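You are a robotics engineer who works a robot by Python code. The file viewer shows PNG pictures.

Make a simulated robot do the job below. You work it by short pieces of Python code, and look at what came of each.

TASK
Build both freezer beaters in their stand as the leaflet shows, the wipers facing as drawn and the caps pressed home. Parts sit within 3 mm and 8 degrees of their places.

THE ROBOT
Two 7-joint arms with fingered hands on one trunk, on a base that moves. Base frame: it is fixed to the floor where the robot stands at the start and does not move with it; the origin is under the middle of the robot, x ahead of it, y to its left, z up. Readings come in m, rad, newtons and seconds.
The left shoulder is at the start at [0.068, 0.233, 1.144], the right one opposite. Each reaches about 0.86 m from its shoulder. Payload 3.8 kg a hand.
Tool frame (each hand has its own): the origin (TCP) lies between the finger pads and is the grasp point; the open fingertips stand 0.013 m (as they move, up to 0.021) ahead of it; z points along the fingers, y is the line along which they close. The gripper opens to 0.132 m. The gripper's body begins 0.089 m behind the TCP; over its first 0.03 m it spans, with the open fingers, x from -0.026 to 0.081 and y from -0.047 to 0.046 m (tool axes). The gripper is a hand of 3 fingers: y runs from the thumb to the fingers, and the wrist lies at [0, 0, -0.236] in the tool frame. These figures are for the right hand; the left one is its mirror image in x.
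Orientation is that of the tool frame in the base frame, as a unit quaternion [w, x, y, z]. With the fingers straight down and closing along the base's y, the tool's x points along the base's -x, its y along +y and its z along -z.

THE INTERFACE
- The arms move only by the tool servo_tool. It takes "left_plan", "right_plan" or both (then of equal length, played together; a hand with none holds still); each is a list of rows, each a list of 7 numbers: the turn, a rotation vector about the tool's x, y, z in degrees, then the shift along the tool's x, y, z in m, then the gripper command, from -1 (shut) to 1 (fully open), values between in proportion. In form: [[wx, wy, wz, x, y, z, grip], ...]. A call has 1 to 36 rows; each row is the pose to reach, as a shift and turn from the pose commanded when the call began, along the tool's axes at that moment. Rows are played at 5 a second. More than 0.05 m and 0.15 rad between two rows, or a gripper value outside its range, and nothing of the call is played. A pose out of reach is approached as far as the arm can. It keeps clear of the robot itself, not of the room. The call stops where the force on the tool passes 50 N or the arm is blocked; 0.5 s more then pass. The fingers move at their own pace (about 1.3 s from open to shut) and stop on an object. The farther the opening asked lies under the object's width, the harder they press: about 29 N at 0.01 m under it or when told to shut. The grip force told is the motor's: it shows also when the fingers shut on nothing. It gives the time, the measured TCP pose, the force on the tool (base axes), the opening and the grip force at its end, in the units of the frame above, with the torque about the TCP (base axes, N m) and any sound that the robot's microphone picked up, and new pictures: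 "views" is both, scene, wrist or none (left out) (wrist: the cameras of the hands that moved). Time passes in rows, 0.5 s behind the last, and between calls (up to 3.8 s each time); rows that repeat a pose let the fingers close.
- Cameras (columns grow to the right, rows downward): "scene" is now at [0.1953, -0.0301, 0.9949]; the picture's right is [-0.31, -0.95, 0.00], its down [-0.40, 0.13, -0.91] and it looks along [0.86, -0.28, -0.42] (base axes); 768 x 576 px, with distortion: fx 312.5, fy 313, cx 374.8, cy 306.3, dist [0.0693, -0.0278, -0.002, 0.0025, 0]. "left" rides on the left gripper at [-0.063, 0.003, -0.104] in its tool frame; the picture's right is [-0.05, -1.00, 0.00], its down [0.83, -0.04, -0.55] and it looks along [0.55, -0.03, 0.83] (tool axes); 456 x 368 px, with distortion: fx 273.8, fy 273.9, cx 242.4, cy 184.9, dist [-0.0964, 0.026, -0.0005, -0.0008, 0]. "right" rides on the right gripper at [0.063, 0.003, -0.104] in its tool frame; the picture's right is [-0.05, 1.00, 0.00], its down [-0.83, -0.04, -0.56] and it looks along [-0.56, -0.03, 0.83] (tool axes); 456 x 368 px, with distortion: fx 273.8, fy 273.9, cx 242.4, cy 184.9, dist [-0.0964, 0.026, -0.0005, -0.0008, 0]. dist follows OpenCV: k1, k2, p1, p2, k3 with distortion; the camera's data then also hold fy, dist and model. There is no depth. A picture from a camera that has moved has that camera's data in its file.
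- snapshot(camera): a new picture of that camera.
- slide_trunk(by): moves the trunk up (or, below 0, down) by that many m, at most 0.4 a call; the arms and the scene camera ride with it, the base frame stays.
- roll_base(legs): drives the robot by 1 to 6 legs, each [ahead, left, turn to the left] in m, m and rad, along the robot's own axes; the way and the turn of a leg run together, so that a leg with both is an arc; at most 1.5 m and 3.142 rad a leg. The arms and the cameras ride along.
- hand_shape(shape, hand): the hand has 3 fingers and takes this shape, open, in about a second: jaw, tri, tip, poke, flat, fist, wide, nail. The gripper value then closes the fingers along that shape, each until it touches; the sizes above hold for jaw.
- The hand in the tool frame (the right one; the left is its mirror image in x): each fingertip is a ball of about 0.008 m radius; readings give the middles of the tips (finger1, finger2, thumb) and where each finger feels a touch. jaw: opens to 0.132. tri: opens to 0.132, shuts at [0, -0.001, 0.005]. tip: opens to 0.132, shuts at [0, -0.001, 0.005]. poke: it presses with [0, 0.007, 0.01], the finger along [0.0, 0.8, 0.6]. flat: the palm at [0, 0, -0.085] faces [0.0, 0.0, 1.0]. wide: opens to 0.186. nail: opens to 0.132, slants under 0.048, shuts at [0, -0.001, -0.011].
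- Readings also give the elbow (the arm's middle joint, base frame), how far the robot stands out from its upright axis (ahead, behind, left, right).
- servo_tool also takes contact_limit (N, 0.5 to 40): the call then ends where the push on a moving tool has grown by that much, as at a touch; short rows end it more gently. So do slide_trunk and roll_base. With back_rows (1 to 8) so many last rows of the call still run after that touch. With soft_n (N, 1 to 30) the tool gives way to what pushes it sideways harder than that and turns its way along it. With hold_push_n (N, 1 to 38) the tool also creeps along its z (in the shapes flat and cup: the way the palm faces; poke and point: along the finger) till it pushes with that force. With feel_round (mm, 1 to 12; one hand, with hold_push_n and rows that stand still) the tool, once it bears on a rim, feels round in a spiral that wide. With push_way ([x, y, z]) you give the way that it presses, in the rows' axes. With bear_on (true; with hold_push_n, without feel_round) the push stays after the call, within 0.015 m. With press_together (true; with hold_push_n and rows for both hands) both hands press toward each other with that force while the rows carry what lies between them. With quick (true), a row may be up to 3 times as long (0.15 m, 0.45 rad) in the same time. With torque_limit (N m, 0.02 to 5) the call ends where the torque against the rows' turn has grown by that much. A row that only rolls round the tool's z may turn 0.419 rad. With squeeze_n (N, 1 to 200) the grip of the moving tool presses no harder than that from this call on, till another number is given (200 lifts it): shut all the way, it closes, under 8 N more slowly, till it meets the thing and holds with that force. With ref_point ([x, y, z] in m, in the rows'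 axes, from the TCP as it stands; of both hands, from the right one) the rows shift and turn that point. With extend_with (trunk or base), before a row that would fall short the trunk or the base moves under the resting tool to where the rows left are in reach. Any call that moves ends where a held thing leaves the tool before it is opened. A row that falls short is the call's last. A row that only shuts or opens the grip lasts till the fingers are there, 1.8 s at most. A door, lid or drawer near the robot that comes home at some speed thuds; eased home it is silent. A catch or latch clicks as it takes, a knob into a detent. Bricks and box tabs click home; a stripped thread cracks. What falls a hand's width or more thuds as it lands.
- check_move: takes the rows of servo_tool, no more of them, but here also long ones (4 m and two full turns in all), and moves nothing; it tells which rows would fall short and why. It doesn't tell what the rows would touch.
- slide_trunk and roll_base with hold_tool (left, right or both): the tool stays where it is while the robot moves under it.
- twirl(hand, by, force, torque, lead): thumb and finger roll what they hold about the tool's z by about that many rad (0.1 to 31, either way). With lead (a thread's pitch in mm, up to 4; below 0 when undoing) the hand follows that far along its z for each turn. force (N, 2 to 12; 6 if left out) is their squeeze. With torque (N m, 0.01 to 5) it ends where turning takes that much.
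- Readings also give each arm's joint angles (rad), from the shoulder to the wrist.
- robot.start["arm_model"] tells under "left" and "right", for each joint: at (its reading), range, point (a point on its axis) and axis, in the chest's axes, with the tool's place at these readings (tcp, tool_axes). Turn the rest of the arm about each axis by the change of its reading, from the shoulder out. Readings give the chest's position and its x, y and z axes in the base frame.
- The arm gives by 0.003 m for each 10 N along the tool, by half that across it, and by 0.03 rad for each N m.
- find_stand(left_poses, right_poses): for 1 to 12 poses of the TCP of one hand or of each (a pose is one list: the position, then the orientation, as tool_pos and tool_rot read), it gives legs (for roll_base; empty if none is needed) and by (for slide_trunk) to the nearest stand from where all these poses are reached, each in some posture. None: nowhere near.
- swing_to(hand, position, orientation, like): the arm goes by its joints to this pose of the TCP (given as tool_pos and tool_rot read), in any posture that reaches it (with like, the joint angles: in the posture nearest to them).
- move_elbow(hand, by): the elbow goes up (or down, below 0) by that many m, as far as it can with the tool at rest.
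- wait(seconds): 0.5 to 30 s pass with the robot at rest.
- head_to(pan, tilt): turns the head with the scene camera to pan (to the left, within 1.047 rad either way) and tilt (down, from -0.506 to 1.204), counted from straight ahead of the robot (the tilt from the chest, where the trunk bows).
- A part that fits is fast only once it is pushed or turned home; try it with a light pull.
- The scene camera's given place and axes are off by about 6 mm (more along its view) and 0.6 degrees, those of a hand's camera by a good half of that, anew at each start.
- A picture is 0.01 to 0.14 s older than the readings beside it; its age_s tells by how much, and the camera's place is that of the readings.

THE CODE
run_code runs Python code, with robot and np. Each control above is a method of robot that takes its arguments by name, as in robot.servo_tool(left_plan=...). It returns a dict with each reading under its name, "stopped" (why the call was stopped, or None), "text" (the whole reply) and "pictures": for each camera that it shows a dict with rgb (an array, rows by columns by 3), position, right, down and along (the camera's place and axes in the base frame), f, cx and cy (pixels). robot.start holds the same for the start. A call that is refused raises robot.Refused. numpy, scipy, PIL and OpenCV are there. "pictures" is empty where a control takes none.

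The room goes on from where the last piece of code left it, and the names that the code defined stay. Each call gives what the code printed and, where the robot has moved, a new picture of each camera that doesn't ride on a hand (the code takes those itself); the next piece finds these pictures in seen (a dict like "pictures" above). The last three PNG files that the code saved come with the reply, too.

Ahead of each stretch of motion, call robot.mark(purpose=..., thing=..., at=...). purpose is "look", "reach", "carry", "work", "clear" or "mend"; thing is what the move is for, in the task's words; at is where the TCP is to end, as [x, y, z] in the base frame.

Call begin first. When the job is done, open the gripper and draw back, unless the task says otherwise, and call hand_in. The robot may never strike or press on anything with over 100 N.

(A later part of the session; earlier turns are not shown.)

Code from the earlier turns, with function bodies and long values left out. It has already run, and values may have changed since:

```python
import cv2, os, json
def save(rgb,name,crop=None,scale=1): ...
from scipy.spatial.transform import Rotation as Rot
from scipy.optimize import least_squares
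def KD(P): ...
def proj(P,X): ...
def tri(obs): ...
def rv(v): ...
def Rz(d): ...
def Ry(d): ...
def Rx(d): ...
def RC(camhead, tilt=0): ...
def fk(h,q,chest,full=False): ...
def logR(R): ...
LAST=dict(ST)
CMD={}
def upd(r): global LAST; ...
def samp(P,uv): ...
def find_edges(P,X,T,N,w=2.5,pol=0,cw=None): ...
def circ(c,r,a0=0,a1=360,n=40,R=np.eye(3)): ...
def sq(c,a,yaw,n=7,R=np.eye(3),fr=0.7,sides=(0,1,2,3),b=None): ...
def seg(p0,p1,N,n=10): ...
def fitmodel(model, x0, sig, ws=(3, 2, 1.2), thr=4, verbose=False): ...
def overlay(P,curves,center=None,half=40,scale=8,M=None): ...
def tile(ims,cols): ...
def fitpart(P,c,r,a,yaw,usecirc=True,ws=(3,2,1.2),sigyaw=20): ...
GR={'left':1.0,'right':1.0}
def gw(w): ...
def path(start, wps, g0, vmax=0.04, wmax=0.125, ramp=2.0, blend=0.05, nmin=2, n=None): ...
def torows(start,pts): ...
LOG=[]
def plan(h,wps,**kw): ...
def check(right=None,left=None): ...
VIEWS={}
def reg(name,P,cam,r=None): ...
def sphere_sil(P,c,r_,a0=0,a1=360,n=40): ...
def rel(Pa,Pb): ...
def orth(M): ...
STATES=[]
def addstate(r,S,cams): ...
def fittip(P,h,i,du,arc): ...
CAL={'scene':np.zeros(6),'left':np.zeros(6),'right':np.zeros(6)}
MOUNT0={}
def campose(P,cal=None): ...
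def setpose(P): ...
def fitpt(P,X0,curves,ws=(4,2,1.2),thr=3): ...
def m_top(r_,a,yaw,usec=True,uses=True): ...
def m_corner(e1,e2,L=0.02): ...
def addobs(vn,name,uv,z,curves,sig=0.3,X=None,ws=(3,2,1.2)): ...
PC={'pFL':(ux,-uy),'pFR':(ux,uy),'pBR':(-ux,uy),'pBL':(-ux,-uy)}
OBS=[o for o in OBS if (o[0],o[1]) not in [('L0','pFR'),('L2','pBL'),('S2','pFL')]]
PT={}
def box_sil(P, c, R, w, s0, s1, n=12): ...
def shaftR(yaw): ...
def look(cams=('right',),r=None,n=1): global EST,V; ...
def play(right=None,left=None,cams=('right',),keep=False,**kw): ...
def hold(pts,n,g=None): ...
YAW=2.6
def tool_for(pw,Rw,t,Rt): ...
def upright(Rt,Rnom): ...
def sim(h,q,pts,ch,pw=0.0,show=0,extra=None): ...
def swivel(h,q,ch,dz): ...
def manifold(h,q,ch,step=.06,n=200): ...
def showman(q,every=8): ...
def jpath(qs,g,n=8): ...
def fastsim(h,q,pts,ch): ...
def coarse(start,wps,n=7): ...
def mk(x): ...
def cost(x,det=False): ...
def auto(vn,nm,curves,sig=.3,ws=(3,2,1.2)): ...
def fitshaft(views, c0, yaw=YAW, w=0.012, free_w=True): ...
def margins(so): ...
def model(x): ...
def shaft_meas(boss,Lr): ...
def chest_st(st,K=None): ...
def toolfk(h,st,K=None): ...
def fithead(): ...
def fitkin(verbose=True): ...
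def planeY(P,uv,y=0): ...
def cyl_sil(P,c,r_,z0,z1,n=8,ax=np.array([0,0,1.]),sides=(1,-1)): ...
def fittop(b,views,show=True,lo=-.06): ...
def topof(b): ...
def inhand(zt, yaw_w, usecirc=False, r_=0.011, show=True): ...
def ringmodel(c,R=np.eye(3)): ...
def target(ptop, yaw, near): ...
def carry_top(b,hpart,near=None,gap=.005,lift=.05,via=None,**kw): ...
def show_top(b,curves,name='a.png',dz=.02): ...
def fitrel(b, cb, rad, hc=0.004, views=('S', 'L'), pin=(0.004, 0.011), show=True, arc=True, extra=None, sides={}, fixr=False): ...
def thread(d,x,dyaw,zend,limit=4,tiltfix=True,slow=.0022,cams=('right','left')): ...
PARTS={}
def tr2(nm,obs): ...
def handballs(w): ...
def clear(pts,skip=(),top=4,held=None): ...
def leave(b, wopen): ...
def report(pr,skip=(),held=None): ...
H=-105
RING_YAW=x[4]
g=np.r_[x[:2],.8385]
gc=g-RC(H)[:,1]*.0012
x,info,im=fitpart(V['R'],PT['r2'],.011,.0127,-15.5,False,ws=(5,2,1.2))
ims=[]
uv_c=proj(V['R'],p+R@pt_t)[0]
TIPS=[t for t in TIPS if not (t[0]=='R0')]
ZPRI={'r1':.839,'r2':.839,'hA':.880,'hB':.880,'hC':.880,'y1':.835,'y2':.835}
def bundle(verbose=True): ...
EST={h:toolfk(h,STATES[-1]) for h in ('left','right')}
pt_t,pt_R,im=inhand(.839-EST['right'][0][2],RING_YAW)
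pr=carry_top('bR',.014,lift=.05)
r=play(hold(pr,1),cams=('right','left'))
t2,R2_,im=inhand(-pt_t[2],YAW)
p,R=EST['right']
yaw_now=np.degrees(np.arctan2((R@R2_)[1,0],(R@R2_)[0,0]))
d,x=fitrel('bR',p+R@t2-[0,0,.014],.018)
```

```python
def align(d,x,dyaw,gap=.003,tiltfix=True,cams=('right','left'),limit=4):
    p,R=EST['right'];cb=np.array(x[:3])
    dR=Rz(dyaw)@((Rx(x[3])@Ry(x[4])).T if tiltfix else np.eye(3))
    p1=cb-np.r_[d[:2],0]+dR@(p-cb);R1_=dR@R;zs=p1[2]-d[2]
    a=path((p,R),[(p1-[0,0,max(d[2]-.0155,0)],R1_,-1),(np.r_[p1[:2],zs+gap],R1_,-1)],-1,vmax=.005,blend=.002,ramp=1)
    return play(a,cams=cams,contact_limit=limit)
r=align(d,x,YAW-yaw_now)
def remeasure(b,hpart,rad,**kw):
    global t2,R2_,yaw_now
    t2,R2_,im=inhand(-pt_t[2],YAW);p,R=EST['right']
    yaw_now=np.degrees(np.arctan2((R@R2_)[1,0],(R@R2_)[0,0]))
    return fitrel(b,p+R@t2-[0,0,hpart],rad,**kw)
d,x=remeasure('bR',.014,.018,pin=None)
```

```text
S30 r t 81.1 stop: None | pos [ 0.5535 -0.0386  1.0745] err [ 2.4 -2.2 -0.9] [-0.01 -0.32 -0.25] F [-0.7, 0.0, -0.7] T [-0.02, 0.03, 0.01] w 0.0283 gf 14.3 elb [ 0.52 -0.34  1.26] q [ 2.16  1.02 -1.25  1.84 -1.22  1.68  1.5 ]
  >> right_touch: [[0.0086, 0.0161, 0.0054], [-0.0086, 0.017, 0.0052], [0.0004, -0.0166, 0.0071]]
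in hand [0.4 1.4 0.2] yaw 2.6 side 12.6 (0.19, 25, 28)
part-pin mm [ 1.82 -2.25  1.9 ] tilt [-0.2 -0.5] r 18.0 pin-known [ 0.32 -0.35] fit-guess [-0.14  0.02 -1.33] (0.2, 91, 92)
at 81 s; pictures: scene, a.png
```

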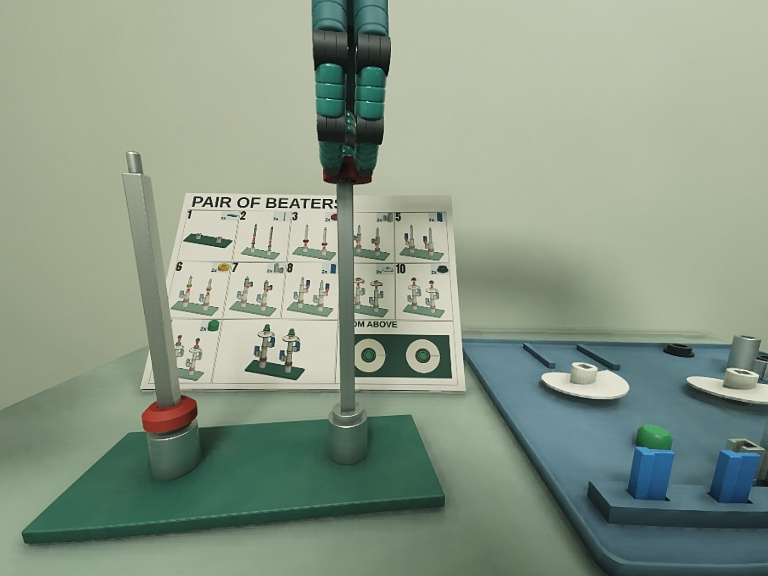

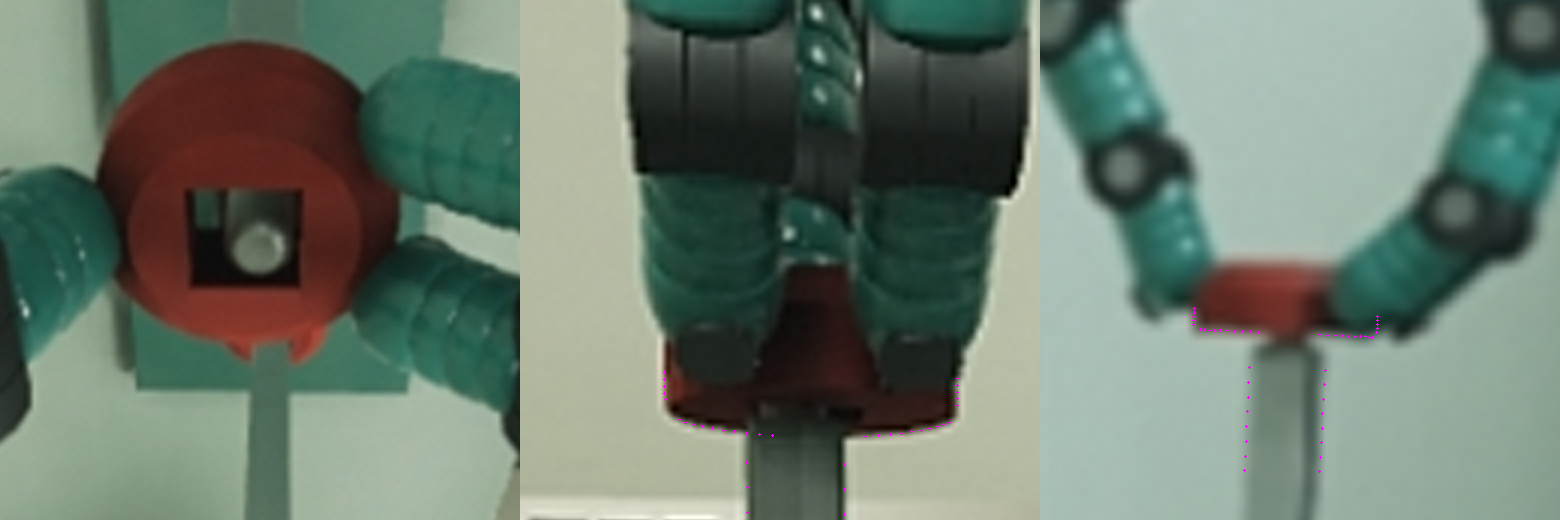

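```python
ROWLOG=[]
_torows=torows
def play(right=None,left=None,cams=('right',),**kw):
    plans={h:p for h,p in (('right',right),('left',left)) if p}
    n=max(len(p) for p in plans.values())
    for h in plans: plans[h]=list(plans[h])+[plans[h][-1]]*(n-len(plans[h]))
    st0=STATES[-1];c0=dict(CMD)
    r=robot.servo_tool(**{h+'_plan':torows(CMD[h],p) for h,p in plans.items()},**kw);upd(r);look(cams)
    for h,p in plans.items():
        mp,mR=EST[h];tp,tR,g=p[-1];GR[h]=g
        ep=mp-tp;er=np.degrees(Rot.from_matrix(mR@tR.T).as_rotvec())
        ROWLOG.append(dict(h=h,c0=c0[h],pts=p,st0=st0,st1=STATES[-1],kw=kw,stopped=r['stopped']))
        print(V['S']['name'],h[0],'t',r['time_s'],'stop:',(r['stopped'] or '')[:60],'| pos',mp,'err',np.round(ep*1e3,1),np.round(er,2),'F',r[h+'_wrist_force'],'T',r[h+'_ft_torque'],'w',r[h+'_width'],'gf',r[h+'_grip_force'],'elb',np.round(r[h+'_elbow'],2),'q',r[h+'_joint angles'],'pitch',round(np.degrees(np.arcsin(-STATES[-1]['cR'][2,0])),2))
        CMD[h]=(mp,mR)
    extra=[l for l in r['text'].split('\n') if not any(l.startswith(k) for k in ('stopped in','left_mean','left_tool','left_wrist','left_ft','left_width','left_grip','left_shape','left_fingertips','left_joint','left_elbow','right_tool','right_wrist','right_ft','right_width','right_grip','right_shape','right_fingertips','right_joint','right_elbow','time_s','trunk travel','robot x','stands out','chest','head pan','left joints allow','right joints allow'))]
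    if extra: print('  >>',' | '.join(extra))
    return r
print(LAST['right_joint angles'])
p,R=EST['right']
r=play([(p-np.r_[d[:2],0]*.8,R,-1)]*2,cams=('right','left'))
d,x=remeasure('bR',.014,.018,pin=None)
```

```text
[2.159, 1.018, -1.255, 1.836, -1.215, 1.682, 1.503]
S31 r t 81.6 stop:  | pos [ 0.5512 -0.038   1.0745] err [-0.8 -1.2 -0. ] [-0.09 -0.    0.01] F [-0.8, 0.0, -0.1] T [0.0, -0.04, 0.01] w 0.0283 gf 14.0 elb [ 0.52 -0.34  1.26] q [2.161, 1.016, -1.255, 1.841, -1.213, 1.682, 1.51] pitch 20.08
  >> right_touch: [[0.0082, 0.017, 0.0052], [-0.0088, 0.0168, 0.0048], [0.0011, -0.0183, 0.0073]]
in hand [0.4 1.4 0.2] yaw 3.5 side 12.4 (0.14, 25, 28)
part-pin mm [-0.5  -1.71  1.84] tilt [-0.2 -0.7] r 17.9 pin-known [ 0.22 -0.22] fit-guess [-0.35  0.05 -1.37] (0.29, 87, 92)
at 82 s; pictures: scene, a.png
```

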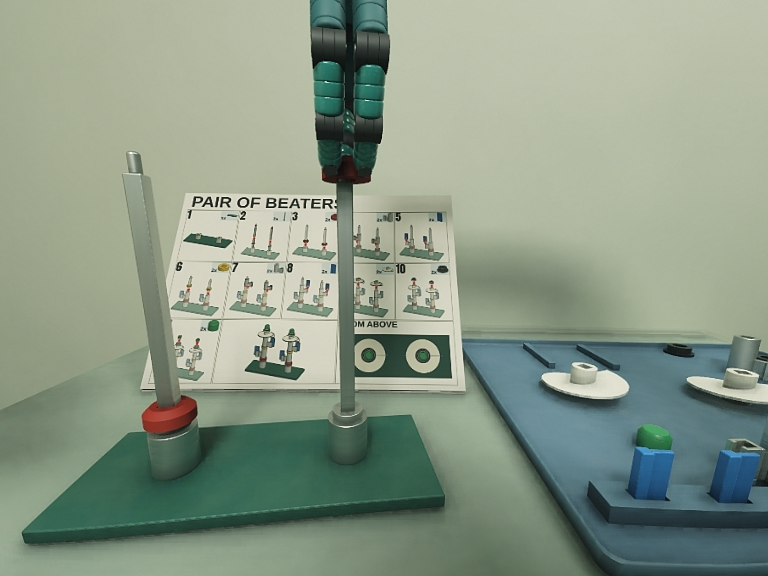

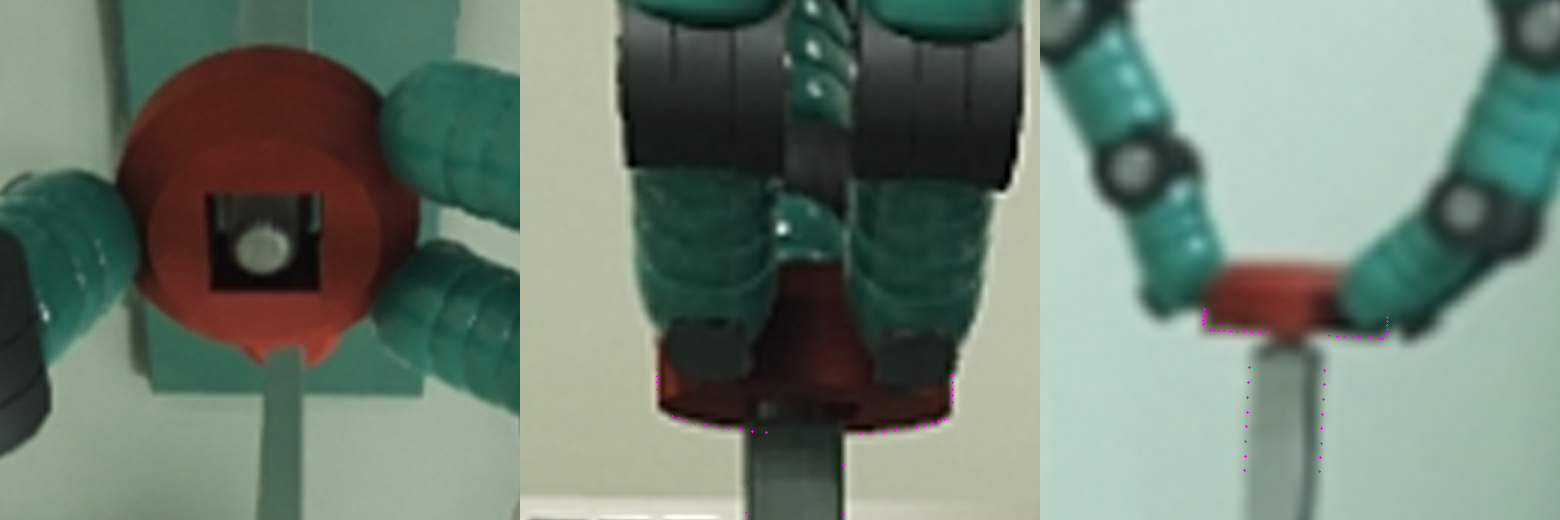

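```python
np.set_printoptions(linewidth=200)
byr={id(st['r']):i for i,st in reversed(list(enumerate(STATES)))}
ents=[(tp,tR,r_) for h,tp,tR,r_ in LOG if h=='right']+[(e['pts'][-1][0],e['pts'][-1][1],e['st1']['r']) for e in ROWLOG]
for tp,tR,r_ in ents:
    i=byr.get(id(r_))
    if i is None or r_['stopped']: continue
    a,b=STATES[i-1],STATES[i];pa,Ra=toolfk('right',a)
    if np.linalg.norm(tp-pa)>.12: continue
    qa=np.array(a['r']['right_joint angles']);qb=np.array(b['r']['right_joint angles']);cha=chest_st(a)
    P0,R0_=fk('right',qa,cha);dqs=[]
    for chx in (cha,chest_st(b)):
        qe=sim('right',qa,[(P0+(tp-pa)*t,rv(t*logR(tR@Ra.T))@orth(R0_),0) for t in (.25,.5,.75,1)],chx)[-1][0];dqs.append(qe-qa)
    print(i,np.round((tp-pa)*1e3,1),'asked',np.round(dqs[0]*1e3).astype(int),'got-asked',np.round((qb-qa-dqs[0])*1e3,1),'chest',np.round((chest_st(b)[0]-cha[0])*1e3,1),np.round(np.degrees(logR(chest_st(b)[1]@cha[1].T)),2))
```

```text
4 [  7.8  12.4 -70. ] asked [-206   89   55  -65   91 -113  -56] got-asked [ -0.2   4.1  -8.4 -11.8  10.4   8.3 -10.6] chest [-0.  0. -0.] [-0.   -0.01  0.  ]
5 [-0.7  1.7 -2.2] asked [  0   0  -1  10   0 -10   6] got-asked [-3.5  0.4  0.7 -1.5  0.   0.5 -5.6] chest [ 0.2 -0.   0. ] [ 0.    0.02 -0.  ]
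7 [ -3.2  -3.4 -17.5] asked [-33   0 -14   3  -5 -12 -44] got-asked [-14.1   3.6   6.6   2.6  17.5  -2.9 -25.8] chest [ 0.1  0.1 -0.1] [-0.    0.01  0.  ]
10 [  3.2   2.4 -32.3] asked [-24 -45  -6 -56  -6 -56 -38] got-asked [  3.2  -2.4  -5.1 -12.1   2.2  -3.4 -13.5] chest [-0.  0. -0.] [-0. -0.  0.]
11 [0.2 1.2 2. ] asked [-3  4  3 13  2  0  8] got-asked [-4.1 -1.3 -0.7 -1.8  1.9  0.4 -2.8] chest [ 0.2 -0.1 -0.1] [ 0.    0.01 -0.  ]
13 [-3.1  1.  -8.3] asked [ -7  -3 -13   6 -19  -4 -13] got-asked [ 1.  -2.1 -0.8  1.1 -0.8  2.6  2.1] chest [0.1 0.1 0. ] [-0.    0.01 -0.  ]
19 [ 75.5  16.4 -24.6] asked [ 154 -173 -121 -309 -114   29 -159] got-asked [ 8.4 -1.1 -3.1  1.1  3.9  2.1  3.1] chest [ 0. -0. -0.] [ 0.  0. -0.]
22 [0.6 0.1 0. ] asked [ 2 -1 -1 -3  0  1 -2] got-asked [-3.8  5.3  4.8  7.3  3.  -2.8 -0.3] chest [ 0. -0.  0.] [0. 0. 0.]
23 [ 0.6  0.1 19.6] asked [30 14 17  6 34 35  7] got-asked [-3.6  3.2 -0.4  2.6  0.7 -1.1 -0.1] chest [ 0. -0.  0.] [-0.  0.  0.]
25 [  -0.4    0.9 -100.4] asked [-138   -5  -87  162 -136 -166   72] got-asked [  4.4   5.4 -16.1  -2.4   9.6 -17.   -5.1] chest [-0.4 -0.   0.8] [ 0.04 -0.15  0.  ]
28 [ 0.4 -0.1 -0.2] asked [ 0 -2  0 -2  1  1 -1] got-asked [-2.   1.7  0.1  4.2 -0.5 -3.6  2.8] chest [-0.  0. -0.] [-0.   -0.01  0.  ]
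30 [ -2.5  -3.8 -14. ] asked [-20  29  -2  84 -46 -46  16] got-asked [-3.6  6.   0.4  3.5 -7.4 -0.2 -0. ] chest [0.1 0.  0. ] [-0.    0.01  0.  ]
31 [-1.5  1.8  0. ] asked [ 2 -5  0  1  1 -1  6] got-asked [0.2 2.9 0.1 4.4 1.3 0.9 1.3] chest [-0.1  0.  -0. ] [ 0.   -0.01 -0.  ]
at 82 s; pictures: none, as the robot has not moved
```

```python
p,R=EST['right'];p1=p-np.r_[d[:2],0];R1_=Rz(-.4)@R
pts=[(p1,R1_,-1)]+[(p1-[0,0,z],R1_,-1) for z in (.0005,.002,.004,.006,.009,.013,.018,.023,.028)]
r=play(pts,cams=('right','left'),contact_limit=3)
print('bottom below shoulder',(p[2]-EST['right'][0][2]-d[2])*1e3)
show_top('bR',[],dz=0)
```

```text
S32 r t 84.0 stop:  | pos [ 0.5518 -0.0358  1.0464] err [ 0.1  0.5 -0.1] [-0.05 -0.05  0.52] F [0.4, 0.1, -0.2] T [0.02, -0.01, -0.02] w 0.0283 gf 14.4 elb [ 0.53 -0.34  1.25] q [2.115, 1.009, -1.274, 1.878, -1.26, 1.637, 1.527] pitch 20.09
  >> right_touch: [[0.0087, 0.0169, 0.0048], [-0.0084, 0.0174, 0.005], [0.0012, -0.0162, 0.0077]]
bottom below shoulder 26.254351433587118
at 84 s; pictures: scene, a.png
```

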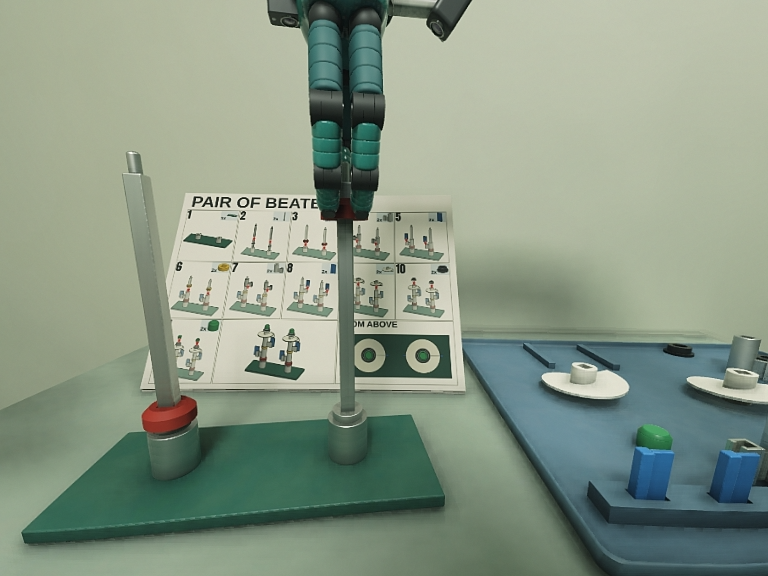

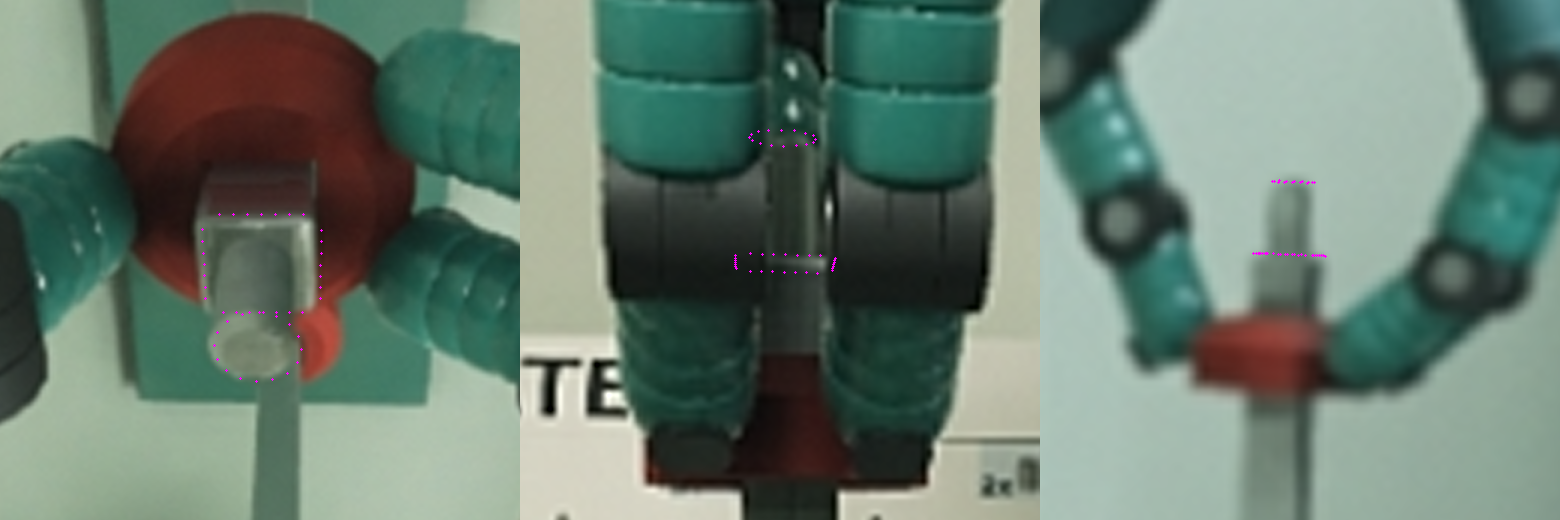

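```python
def guide_pts(b,zpinch_end,tilt=31,zt=.005,z_tilt=1.0):
    p,R=EST['right'];piv=np.array([0,0,zt]);c=p+R@piv;Rt=R@Ry(-tilt)
    cen=p+R@pt_t;sh=np.r_[(PT[b][:2]-cen[:2]),0]
    n=int(np.ceil(np.radians(tilt)/.075));o=[]
    for t in np.linspace(0,1,n+1)[1:]:
        Rk=R@Ry(-tilt*t);o.append((np.r_[c[:2],c[2]+(min(z_tilt,c[2])-c[2])*t]+sh*t*.7-Rk@piv,Rk,-1))
    z0=min(z_tilt,c[2]);m=int(np.ceil((z0-zpinch_end)/.012))
    for t in np.linspace(0,1,m+1)[1:]:
        s_=t if t<1 else 1;o.append((np.r_[c[:2],z0+(zpinch_end-z0)*s_]+sh*(.7+.3*t)-Rt@piv,Rt,-1))
    return o,n
pts,n=guide_pts('bR',.888);so=report(pts,held=.028);check(pts)
print([clear([k],held=.028,top=1) for k in pts[::2]])
r=play(pts[:n+1],cams=('right','left'),squeeze_n=7,contact_limit=10)
save(V['L']['rgb'][::-1,::-1],'l.png',(150,60,330,260),4);save(V['R']['rgb'],'r.png',None,2)
```

```text
rows 18 margins [0.89 1.22 1.31 0.35 1.3  0.43 1.49] err 0.0 elbow z 1.14 1.24 end [ 1.56  1.29 -1.26  2.15 -1.56  0.87  1.35]
[('sR', 5, 17), ('sL', 113, 0), ('w1', 113, 17), ('w2', 156, 17)]
18 rows: every row is in reach
right fingertips at the last pose, as now bent (base frame): [[0.531, -0.048, 0.881], [0.53, -0.028, 0.893], [0.574, -0.035, 0.89]]
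[[('sR', 6, 0)], [('sR', 6, 0)], [('sR', 6, 0)], [('sR', 5, 0)], [('sR', 5, 0)], [('sR', 5, 0)], [('sR', 5, 0)], [('sR', 5, 0)], [('sR', 5, 0)]]
S33 r t 86.5 stop:  | pos [ 0.5525 -0.0388  0.9925] err [-0.2 -0.3 -0.5] [-0.02  0.15 -0.17] F [0.3, 0.5, 0.0] T [-0.03, 0.02, -0.02] w 0.0261 gf 3.0 elb [ 0.49 -0.45  1.18] q [1.719, 1.344, -1.141, 2.142, -1.323, 1.035, 1.342] pitch 19.85
  >> right_touch: [[0.0092, 0.0159, 0.0071], -, [0.0025, -0.014, 0.0081]]
at 86 s; pictures: scene, l.png, r.png
```

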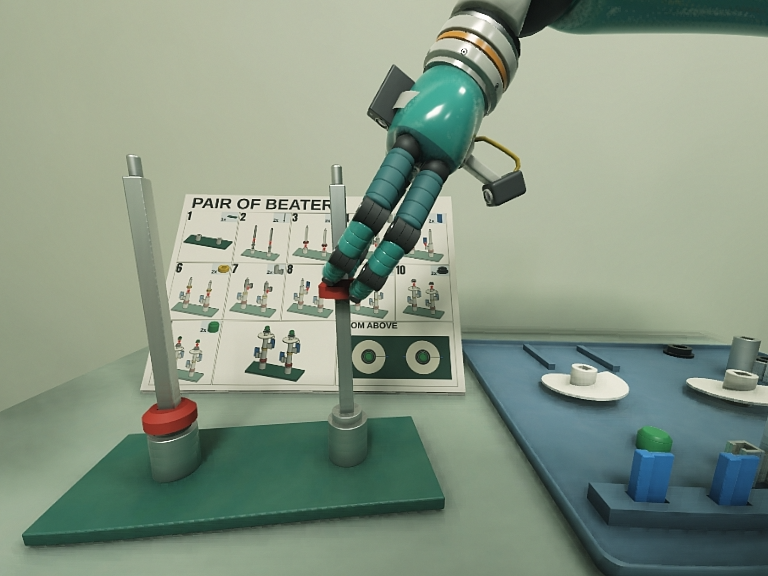

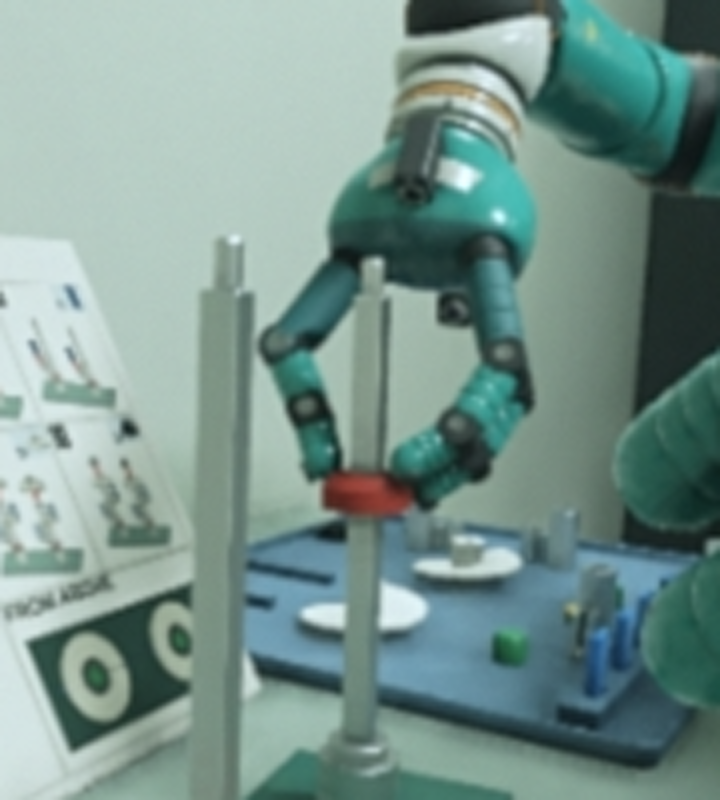

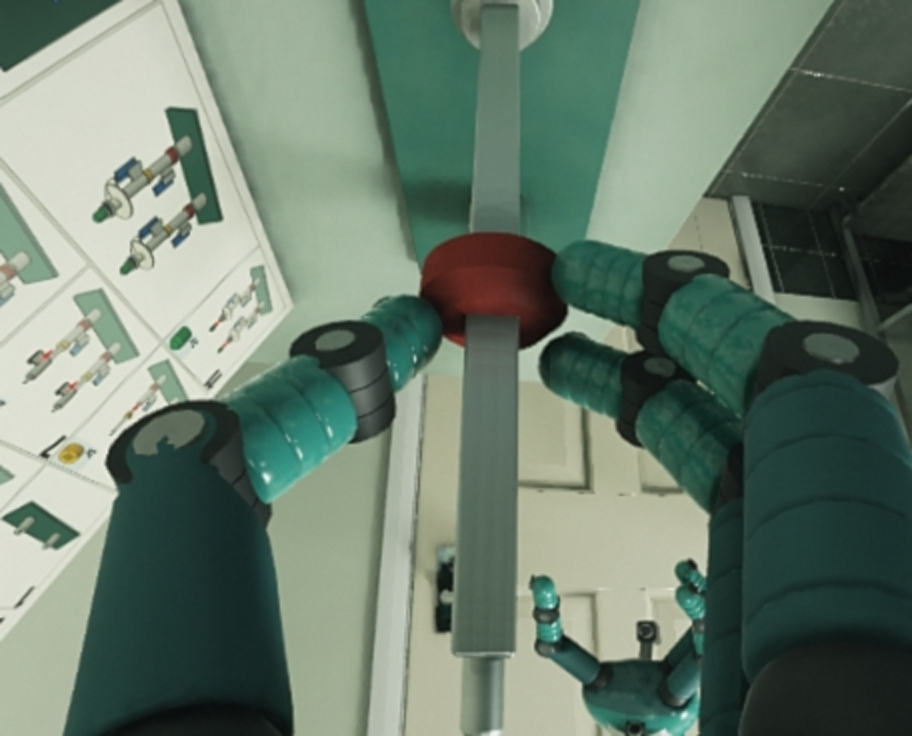

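```python
p,R=EST['right'];pe=np.r_[pts[-1][0][:2]+[0,-.0015],.8925]
r=play(plan('right',[(pe,R,-1)],vmax=.013),cams=('right','left'))
save(tile([overlay(V[k],[circ(np.r_[PT['bR'][:2],.872],.013)[0]],center=proj(V[k],PT['bR']+[0,0,.015])[0],half=h_,scale=s_)[::d_,::d_] for k,h_,s_,d_ in (('R',87,3,1),('S',43.4,6,1),('L',32.5,8,-1))],3),'a.png')
for nm in ('hA','hB','hC','r2','y1','y2','d1','d2'):
    PARTS[nm]=(PT[nm][:2],)+PARTS[nm][1:]
PARTS.pop('r2')
for nm in ('hA','hB'):
  for tl in (0,30):
    print(nm,tl,[(H,clear([(np.r_[PT[nm][:2],.880-(.008 if tl==0 else .014)]-RC(H,tl)[:,2]*.005,RC(H,tl),gw(.042))],[nm],top=1)[0][:2]) for H in range(-150,31,20)])
```

```text
S34 r t 88.8 stop:  | pos [ 0.5524 -0.0414  0.8947] err [-0.6 -1.5  2.2] [ 0.09  0.02 -0.1 ] F [-1.0, -0.9, -0.1] T [-0.01, 0.01, 0.0] w 0.0256 gf 3.1 elb [ 0.49 -0.45  1.14] q [1.538, 1.288, -1.255, 2.147, -1.555, 0.869, 1.344] pitch 19.48
  >> right_touch: [[0.0088, 0.0164, 0.0062], -, [0.0027, -0.0131, 0.0082]]
hA 0 [(-150, ('hAp', 8)), (-130, ('hAp', 10)), (-110, ('hAp', 17)), (-90, ('hAp', 24)), (-70, ('hAp', 18)), (-50, ('hAp', 11)), (-30, ('hAp', 8)), (-10, ('hAp', 8)), (10, ('hAp', 8)), (30, ('hAp', 11))]
hA 30 [(-150, ('hAp', 8)), (-130, ('hAp', 11)), (-110, ('hAp', 18)), (-90, ('hAp', 23)), (-70, ('hAp', 15)), (-50, ('hAp', 7)), (-30, ('hAp', 2)), (-10, ('hAp', 2)), (10, ('hAp', 2)), (30, ('hAp', 6))]
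hB 0 [(-150, ('w3', -7)), (-130, ('w3', -4)), (-110, ('w3', -7)), (-90, ('w3', -4)), (-70, ('w4', -3)), (-50, ('w4', -2)), (-30, ('w4', -3)), (-10, ('w4', 6)), (10, ('hBp', 8)), (30, ('w3', 1))]
hB 30 [(-150, ('w3', -15)), (-130, ('w3', -5)), (-110, ('w3', -7)), (-90, ('w4', -10)), (-70, ('w4', -9)), (-50, ('w4', -3)), (-30, ('w4', 1)), (-10, ('hBp', 2)), (10, ('hBp', 2)), (30, ('w3', 4))]
at 89 s; pictures: scene, a.png
```

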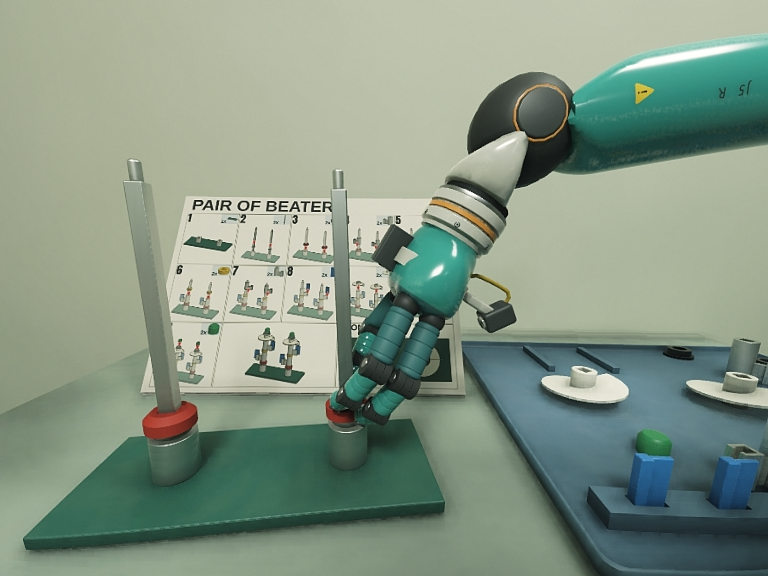

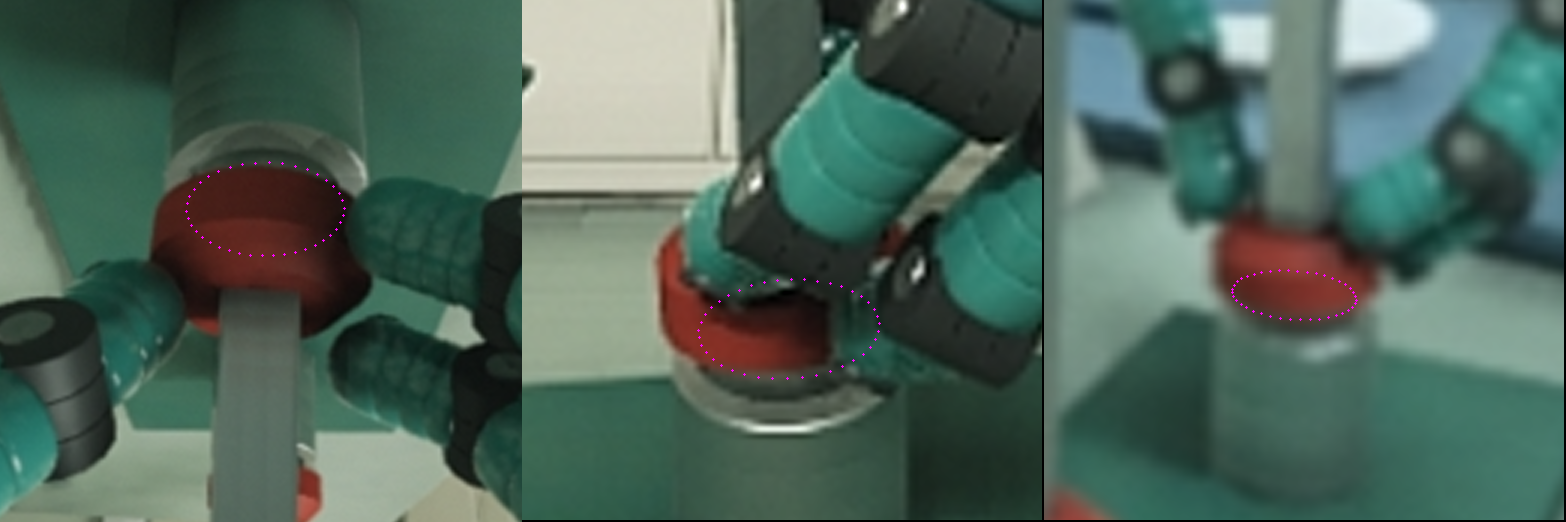

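```python
def reach_pts(pre,w,g,Rg,wopen,hover=.022,via=(),g0=None,**kw):
    p,R=EST['right']
    return pre+path((p,R),w+list(via)+[(g+[0,0,hover+.04],Rg,gw(wopen)),(g+[0,0,hover],Rg,gw(wopen))],pre[-1][2] if pre else GR['right'],blend=.05,vmax=.045,**kw)
p,R=EST['right'];H=-135;g=np.r_[PT['hA'][:2],.875]
pr=reach_pts([(p,R,gw(.05))],[(p-R[:,2]*.07,R,None)],g,RC(H),.044,via=[([.52,-.30,.99],RC(-110,10),None)])
so=report(pr);check(pr)
robot.mark(purpose='clear',thing='second red ring',at=[float(v) for v in p-R[:,2]*.07])
robot.mark(purpose='reach',thing='lower wiper holder',at=[float(v) for v in g])
r=play(pr,cams=('right','left'),squeeze_n=16)
x,info,im=fitpart(V['R'],np.r_[PT['hA'][:2],.880],.0125,.0129,-7,True,ws=(5,2,1.2));print(x,info,PT['hA'])
save(V['R']['rgb'],'r.png',None,2);save(im,'a.png')
```

```text
rows 16 margins [1.34 0.06 0.92 0.17 1.31 0.74 1.66] err 0.0 elbow z 1.14 1.28 end [ 1.43  2.47 -1.65  2.23 -1.32  1.02  1.04]
[('hA', 13, 15), ('sR', 16, 1), ('hAp', 29, 15), ('w4', 67, 12)]
16 rows: every row is in reach
right fingertips at the last pose, as now bent (base frame): [[0.411, -0.514, 0.891], [0.431, -0.499, 0.892], [0.45, -0.535, 0.892]]
S35 r t 93.3 stop:  | pos [ 0.4356 -0.5219  0.8979] err [-0.6  0.8  0.9] [-0.09 -0.16  0.08] F [0.6, 0.3, 0.2] T [0.03, -0.03, 0.0] w 0.044 gf 0.1 elb [ 0.18 -0.56  1.28] q [1.457, 2.475, -1.656, 2.236, -1.33, 1.035, 1.042] pitch 19.6
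[ 0.4371 -0.5227  0.013   0.0127 -7.7826] (0.16, 68, 68) [ 0.4362 -0.5227  0.8796]
at 93 s; pictures: scene, r.png, a.png
```

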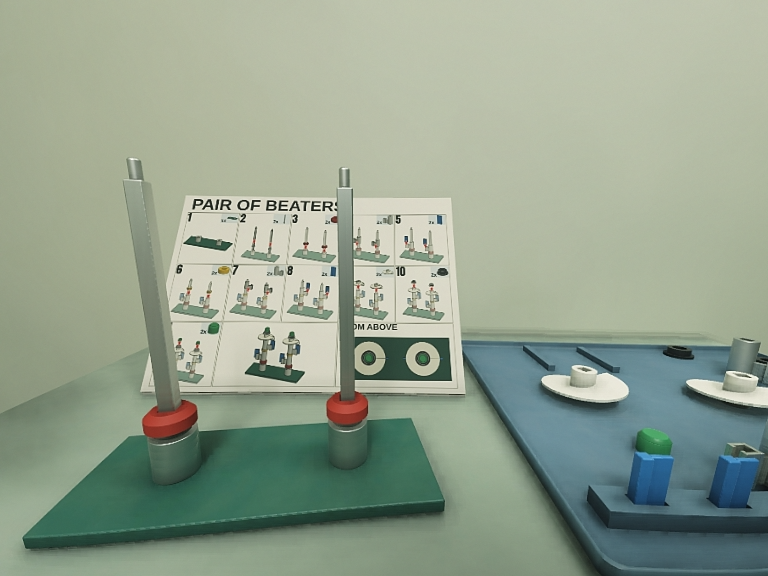

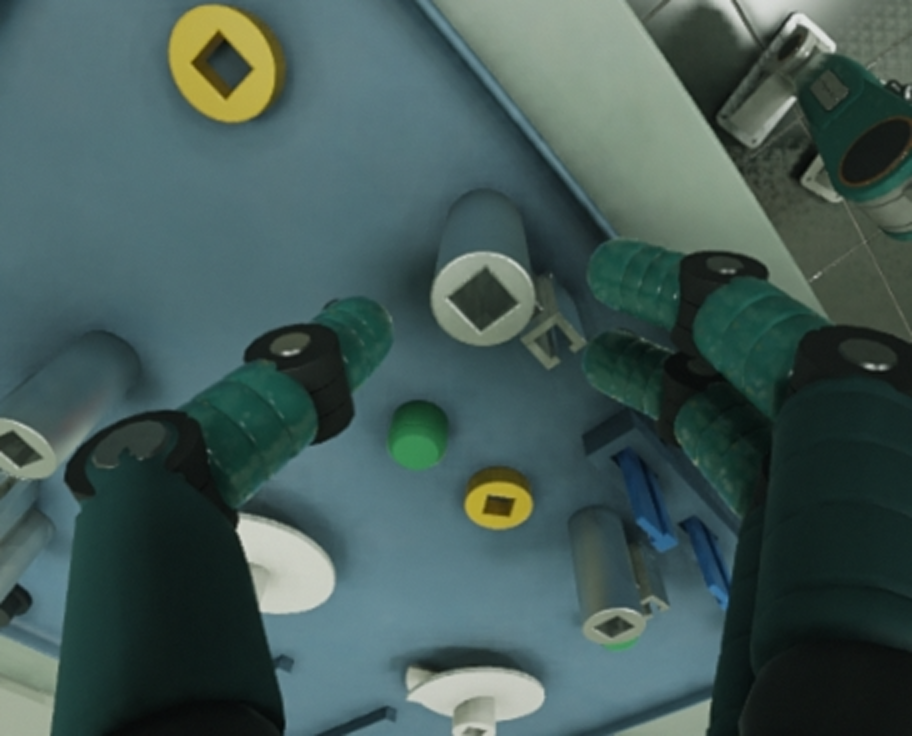

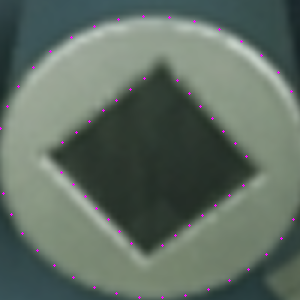

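```python
def grab(xy,z,yoff,wopen,squeeze=16,Rg=None,**kw):
    p,R=EST['right'];Rg=R if Rg is None else Rg;g=np.r_[xy,z]-Rg[:,1]*yoff
    pts=plan('right',[(g+[0,0,.008],Rg,gw(wopen)),(g,Rg,gw(wopen))],vmax=.012,blend=.006,ramp=1.5)
    return play(hold(hold(pts,1),2,-1),squeeze_n=squeeze,**kw)
PYAW=x[4]
r=grab(x[:2],.8755,.002,.044,Rg=RC(H))
pt_t,pt_R,im=inhand(.880-EST['right'][0][2],PYAW,True,.013)
PARTS.pop('hA');PARTS.pop('hAp')
pr=carry_top('bL',.055,lift=.075);print(clear(pr,held=.02));check(pr)
save(V['R']['rgb'],'r.png',None,2)
```

```text
S36 r t 96.1 stop:  | pos [ 0.4376 -0.5246  0.8744] err [-0.9 -0.5 -1.1] [-0.05  0.18  0.  ] F [-0.6, 0.7, -0.5] T [-0.01, 0.04, 0.02] w 0.0167 gf 16.1 elb [ 0.19 -0.56  1.27] q [1.431, 2.423, -1.71, 2.217, -1.367, 0.963, 1.059] pitch 19.61
  >> right_mean force: [0.08, 0.03, 0.04] | right_touch: [[0.0068, 0.0121, 0.0056], [-0.0076, 0.0126, 0.0051], [-0.0003, -0.0109, 0.0044]]
in hand [-1.3  2.4 -5.6] yaw -8.4 side 12.7 (0.13, 68, 68)
rows 20 margins [0.77 0.05 0.88 0.19 1.52 0.01 0.78] err 0.0 elbow z 1.22 1.28 end [ 2.2   0.51 -1.06  1.26 -1.34  1.92  2.16]
[('sL', 42, 19), ('sR', 58, 14), ('y2', 66, 0), ('g2', 72, 0)]
20 rows: every row is in reach
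right fingertips at the last pose, as now bent (base frame): [[0.528, 0.1, 1.12], [0.54, 0.121, 1.12], [0.562, 0.092, 1.121]]
at 96 s; pictures: scene, r.png
```

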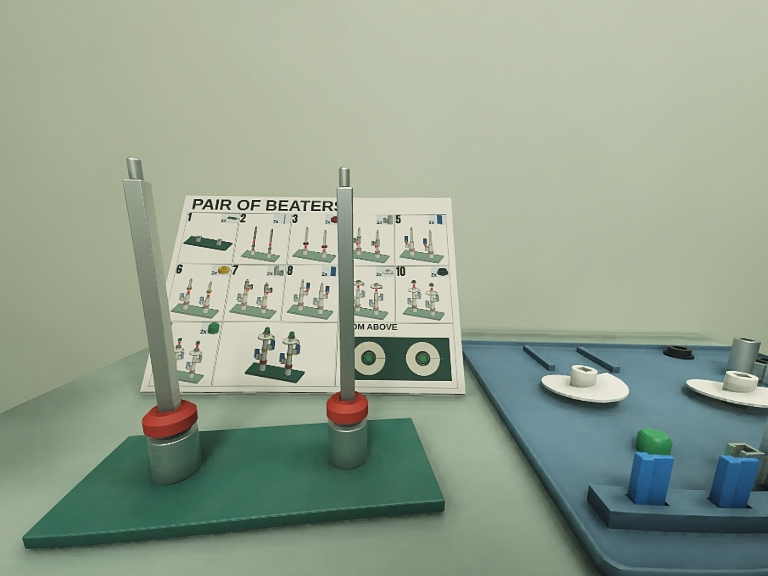

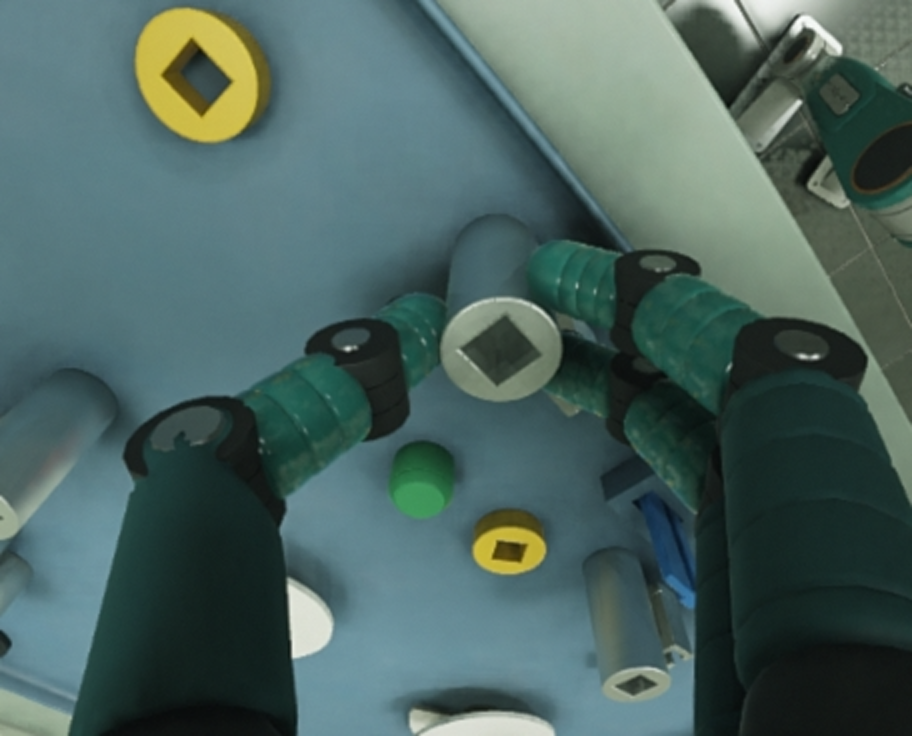

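```python
robot.mark(purpose='carry',thing='lower wiper holder',at=[float(v) for v in np.r_[topof('bL')[:2],.936]])
r=play(hold(pr,1),cams=('right','left'))
def remeasure(b,hpart,rad,usecirc=False,**kw):
    global t2,R2_,yaw_now
    t2,R2_,im=inhand(-pt_t[2],YAW,usecirc,rad);p,R=EST['right']
    yaw_now=np.degrees(np.arctan2((R@R2_)[1,0],(R@R2_)[0,0]))
    return fitrel(b,p+R@t2-[0,0,hpart],rad,**kw)
d,x=remeasure('bL',.055,.013,True,hc=.03)
```

```text
S37 r t 100.7 stop:  | pos [0.5487 0.1015 1.1246] err [ 3.5  0.7 -0.8] [-0.03  0.17 -0.01] F [0.0, -0.1, -2.6] T [0.0, -0.04, -0.01] w 0.0167 gf 16.2 elb [ 0.5  -0.18  1.29] q [2.327, 0.559, -1.3, 1.246, -1.162, 1.777, 2.096] pitch 19.82
  >> right_touch: [[0.0069, 0.0124, 0.0049], [-0.008, 0.0132, 0.0053], [-0.0001, -0.0111, 0.0039]]
in hand [-1.5  2.4 -5.6] yaw 2.7 side 12.5 (0.13, 67, 68)
part-pin mm [ 3.02 -1.14 18.37] tilt [-2.1  0.6] r 13.0 pin-known [0.45 0.14] fit-guess [-0.2  -1.94  0.15] (0.3, 110, 116)
at 101 s; pictures: scene, a.png
```

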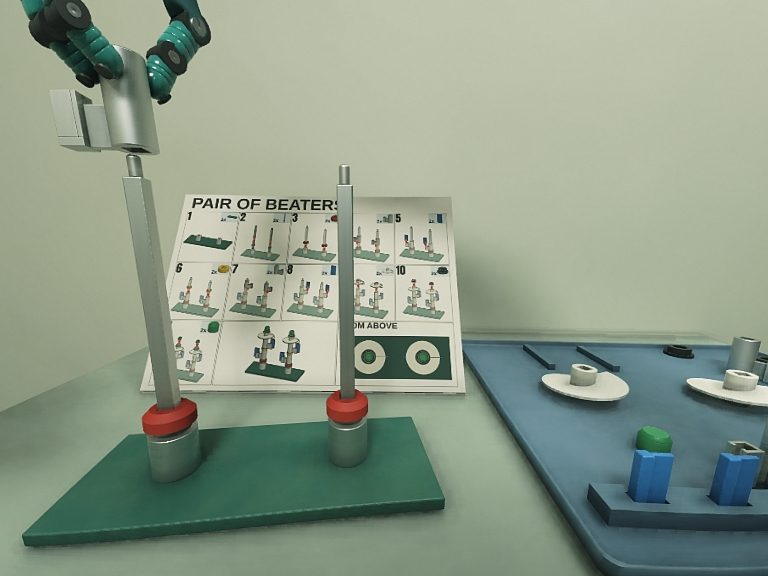

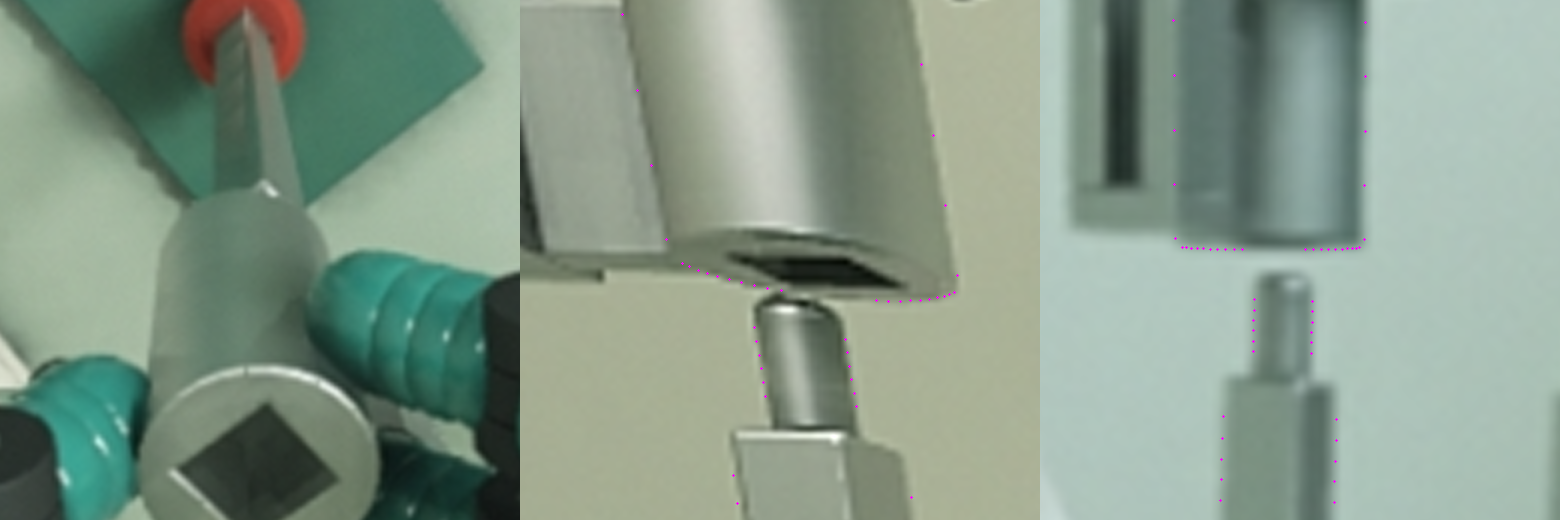

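```python
def updRc(Rc,e):
    Ra=toolfk('right',e['st1'])[1];Rp=Rc@(e['c0'][1].T@e['pts'][-1][1]);w=logR(Ra@Rp.T)
    return Ra if np.linalg.norm(w)>.02 else rv(w*.25)@Rp
RCM=ROWLOG[0]['c0'][1]
for e in ROWLOG: RCM=updRc(RCM,e);print(np.round(np.degrees(logR(toolfk('right',e['st1'])[1]@RCM.T)),2),end=' ')
print()
def torows(start,pts):
    rows=_torows(start,pts)
    if start is CMD['right'] and np.linalg.norm(logR(RCM@start[1].T))<.02:
        for row,(p_,_,_) in zip(rows,pts): row[3:6]=[float(v) for v in RCM.T@(p_-start[0])]
    return rows
_play=play
def play(*a,**k):
    global RCM
    r=_play(*a,**k)
    if ROWLOG[-1]['h']=='right': RCM=updRc(RCM,ROWLOG[-1])
    return r
r=align(d,x,YAW-yaw_now,gap=.0035)
d,x=remeasure('bL',.055,.013,True,hc=.03,pin=None)
```

```text
[-0.07 -0.    0.01] [-0.09 -0.04  0.4 ] [-0.08  0.08  0.17] [0.01 0.08 0.05] [-0.06 -0.06  0.1 ] [-0.08  0.08  0.08] [-0.09  0.19  0.05] 
S38 r t 102.0 stop:  | pos [0.5434 0.1007 1.1105] err [-1.8 -0.2  0.8] [-0.02  0.03  0.1 ] F [1.0, 0.4, -2.8] T [-0.01, -0.05, 0.01] w 0.0167 gf 15.9 elb [ 0.51 -0.2   1.28] q [2.297, 0.599, -1.293, 1.349, -1.178, 1.712, 2.145] pitch 19.82
  >> right_touch: [[0.0068, 0.0122, 0.0054], [-0.0082, 0.013, 0.0046], [0.0005, -0.0106, 0.0037]]
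in hand [-1.6  2.4 -5.5] yaw 2.6 side 12.6 (0.17, 68, 68)
part-pin mm [-1.67 -0.3   4.24] tilt [0.2 0. ] r 13.0 pin-known [0.57 0.15] fit-guess [ 0.58 -0.07  0.13] (0.44, 90, 92)
at 102 s; pictures: scene, a.png
```

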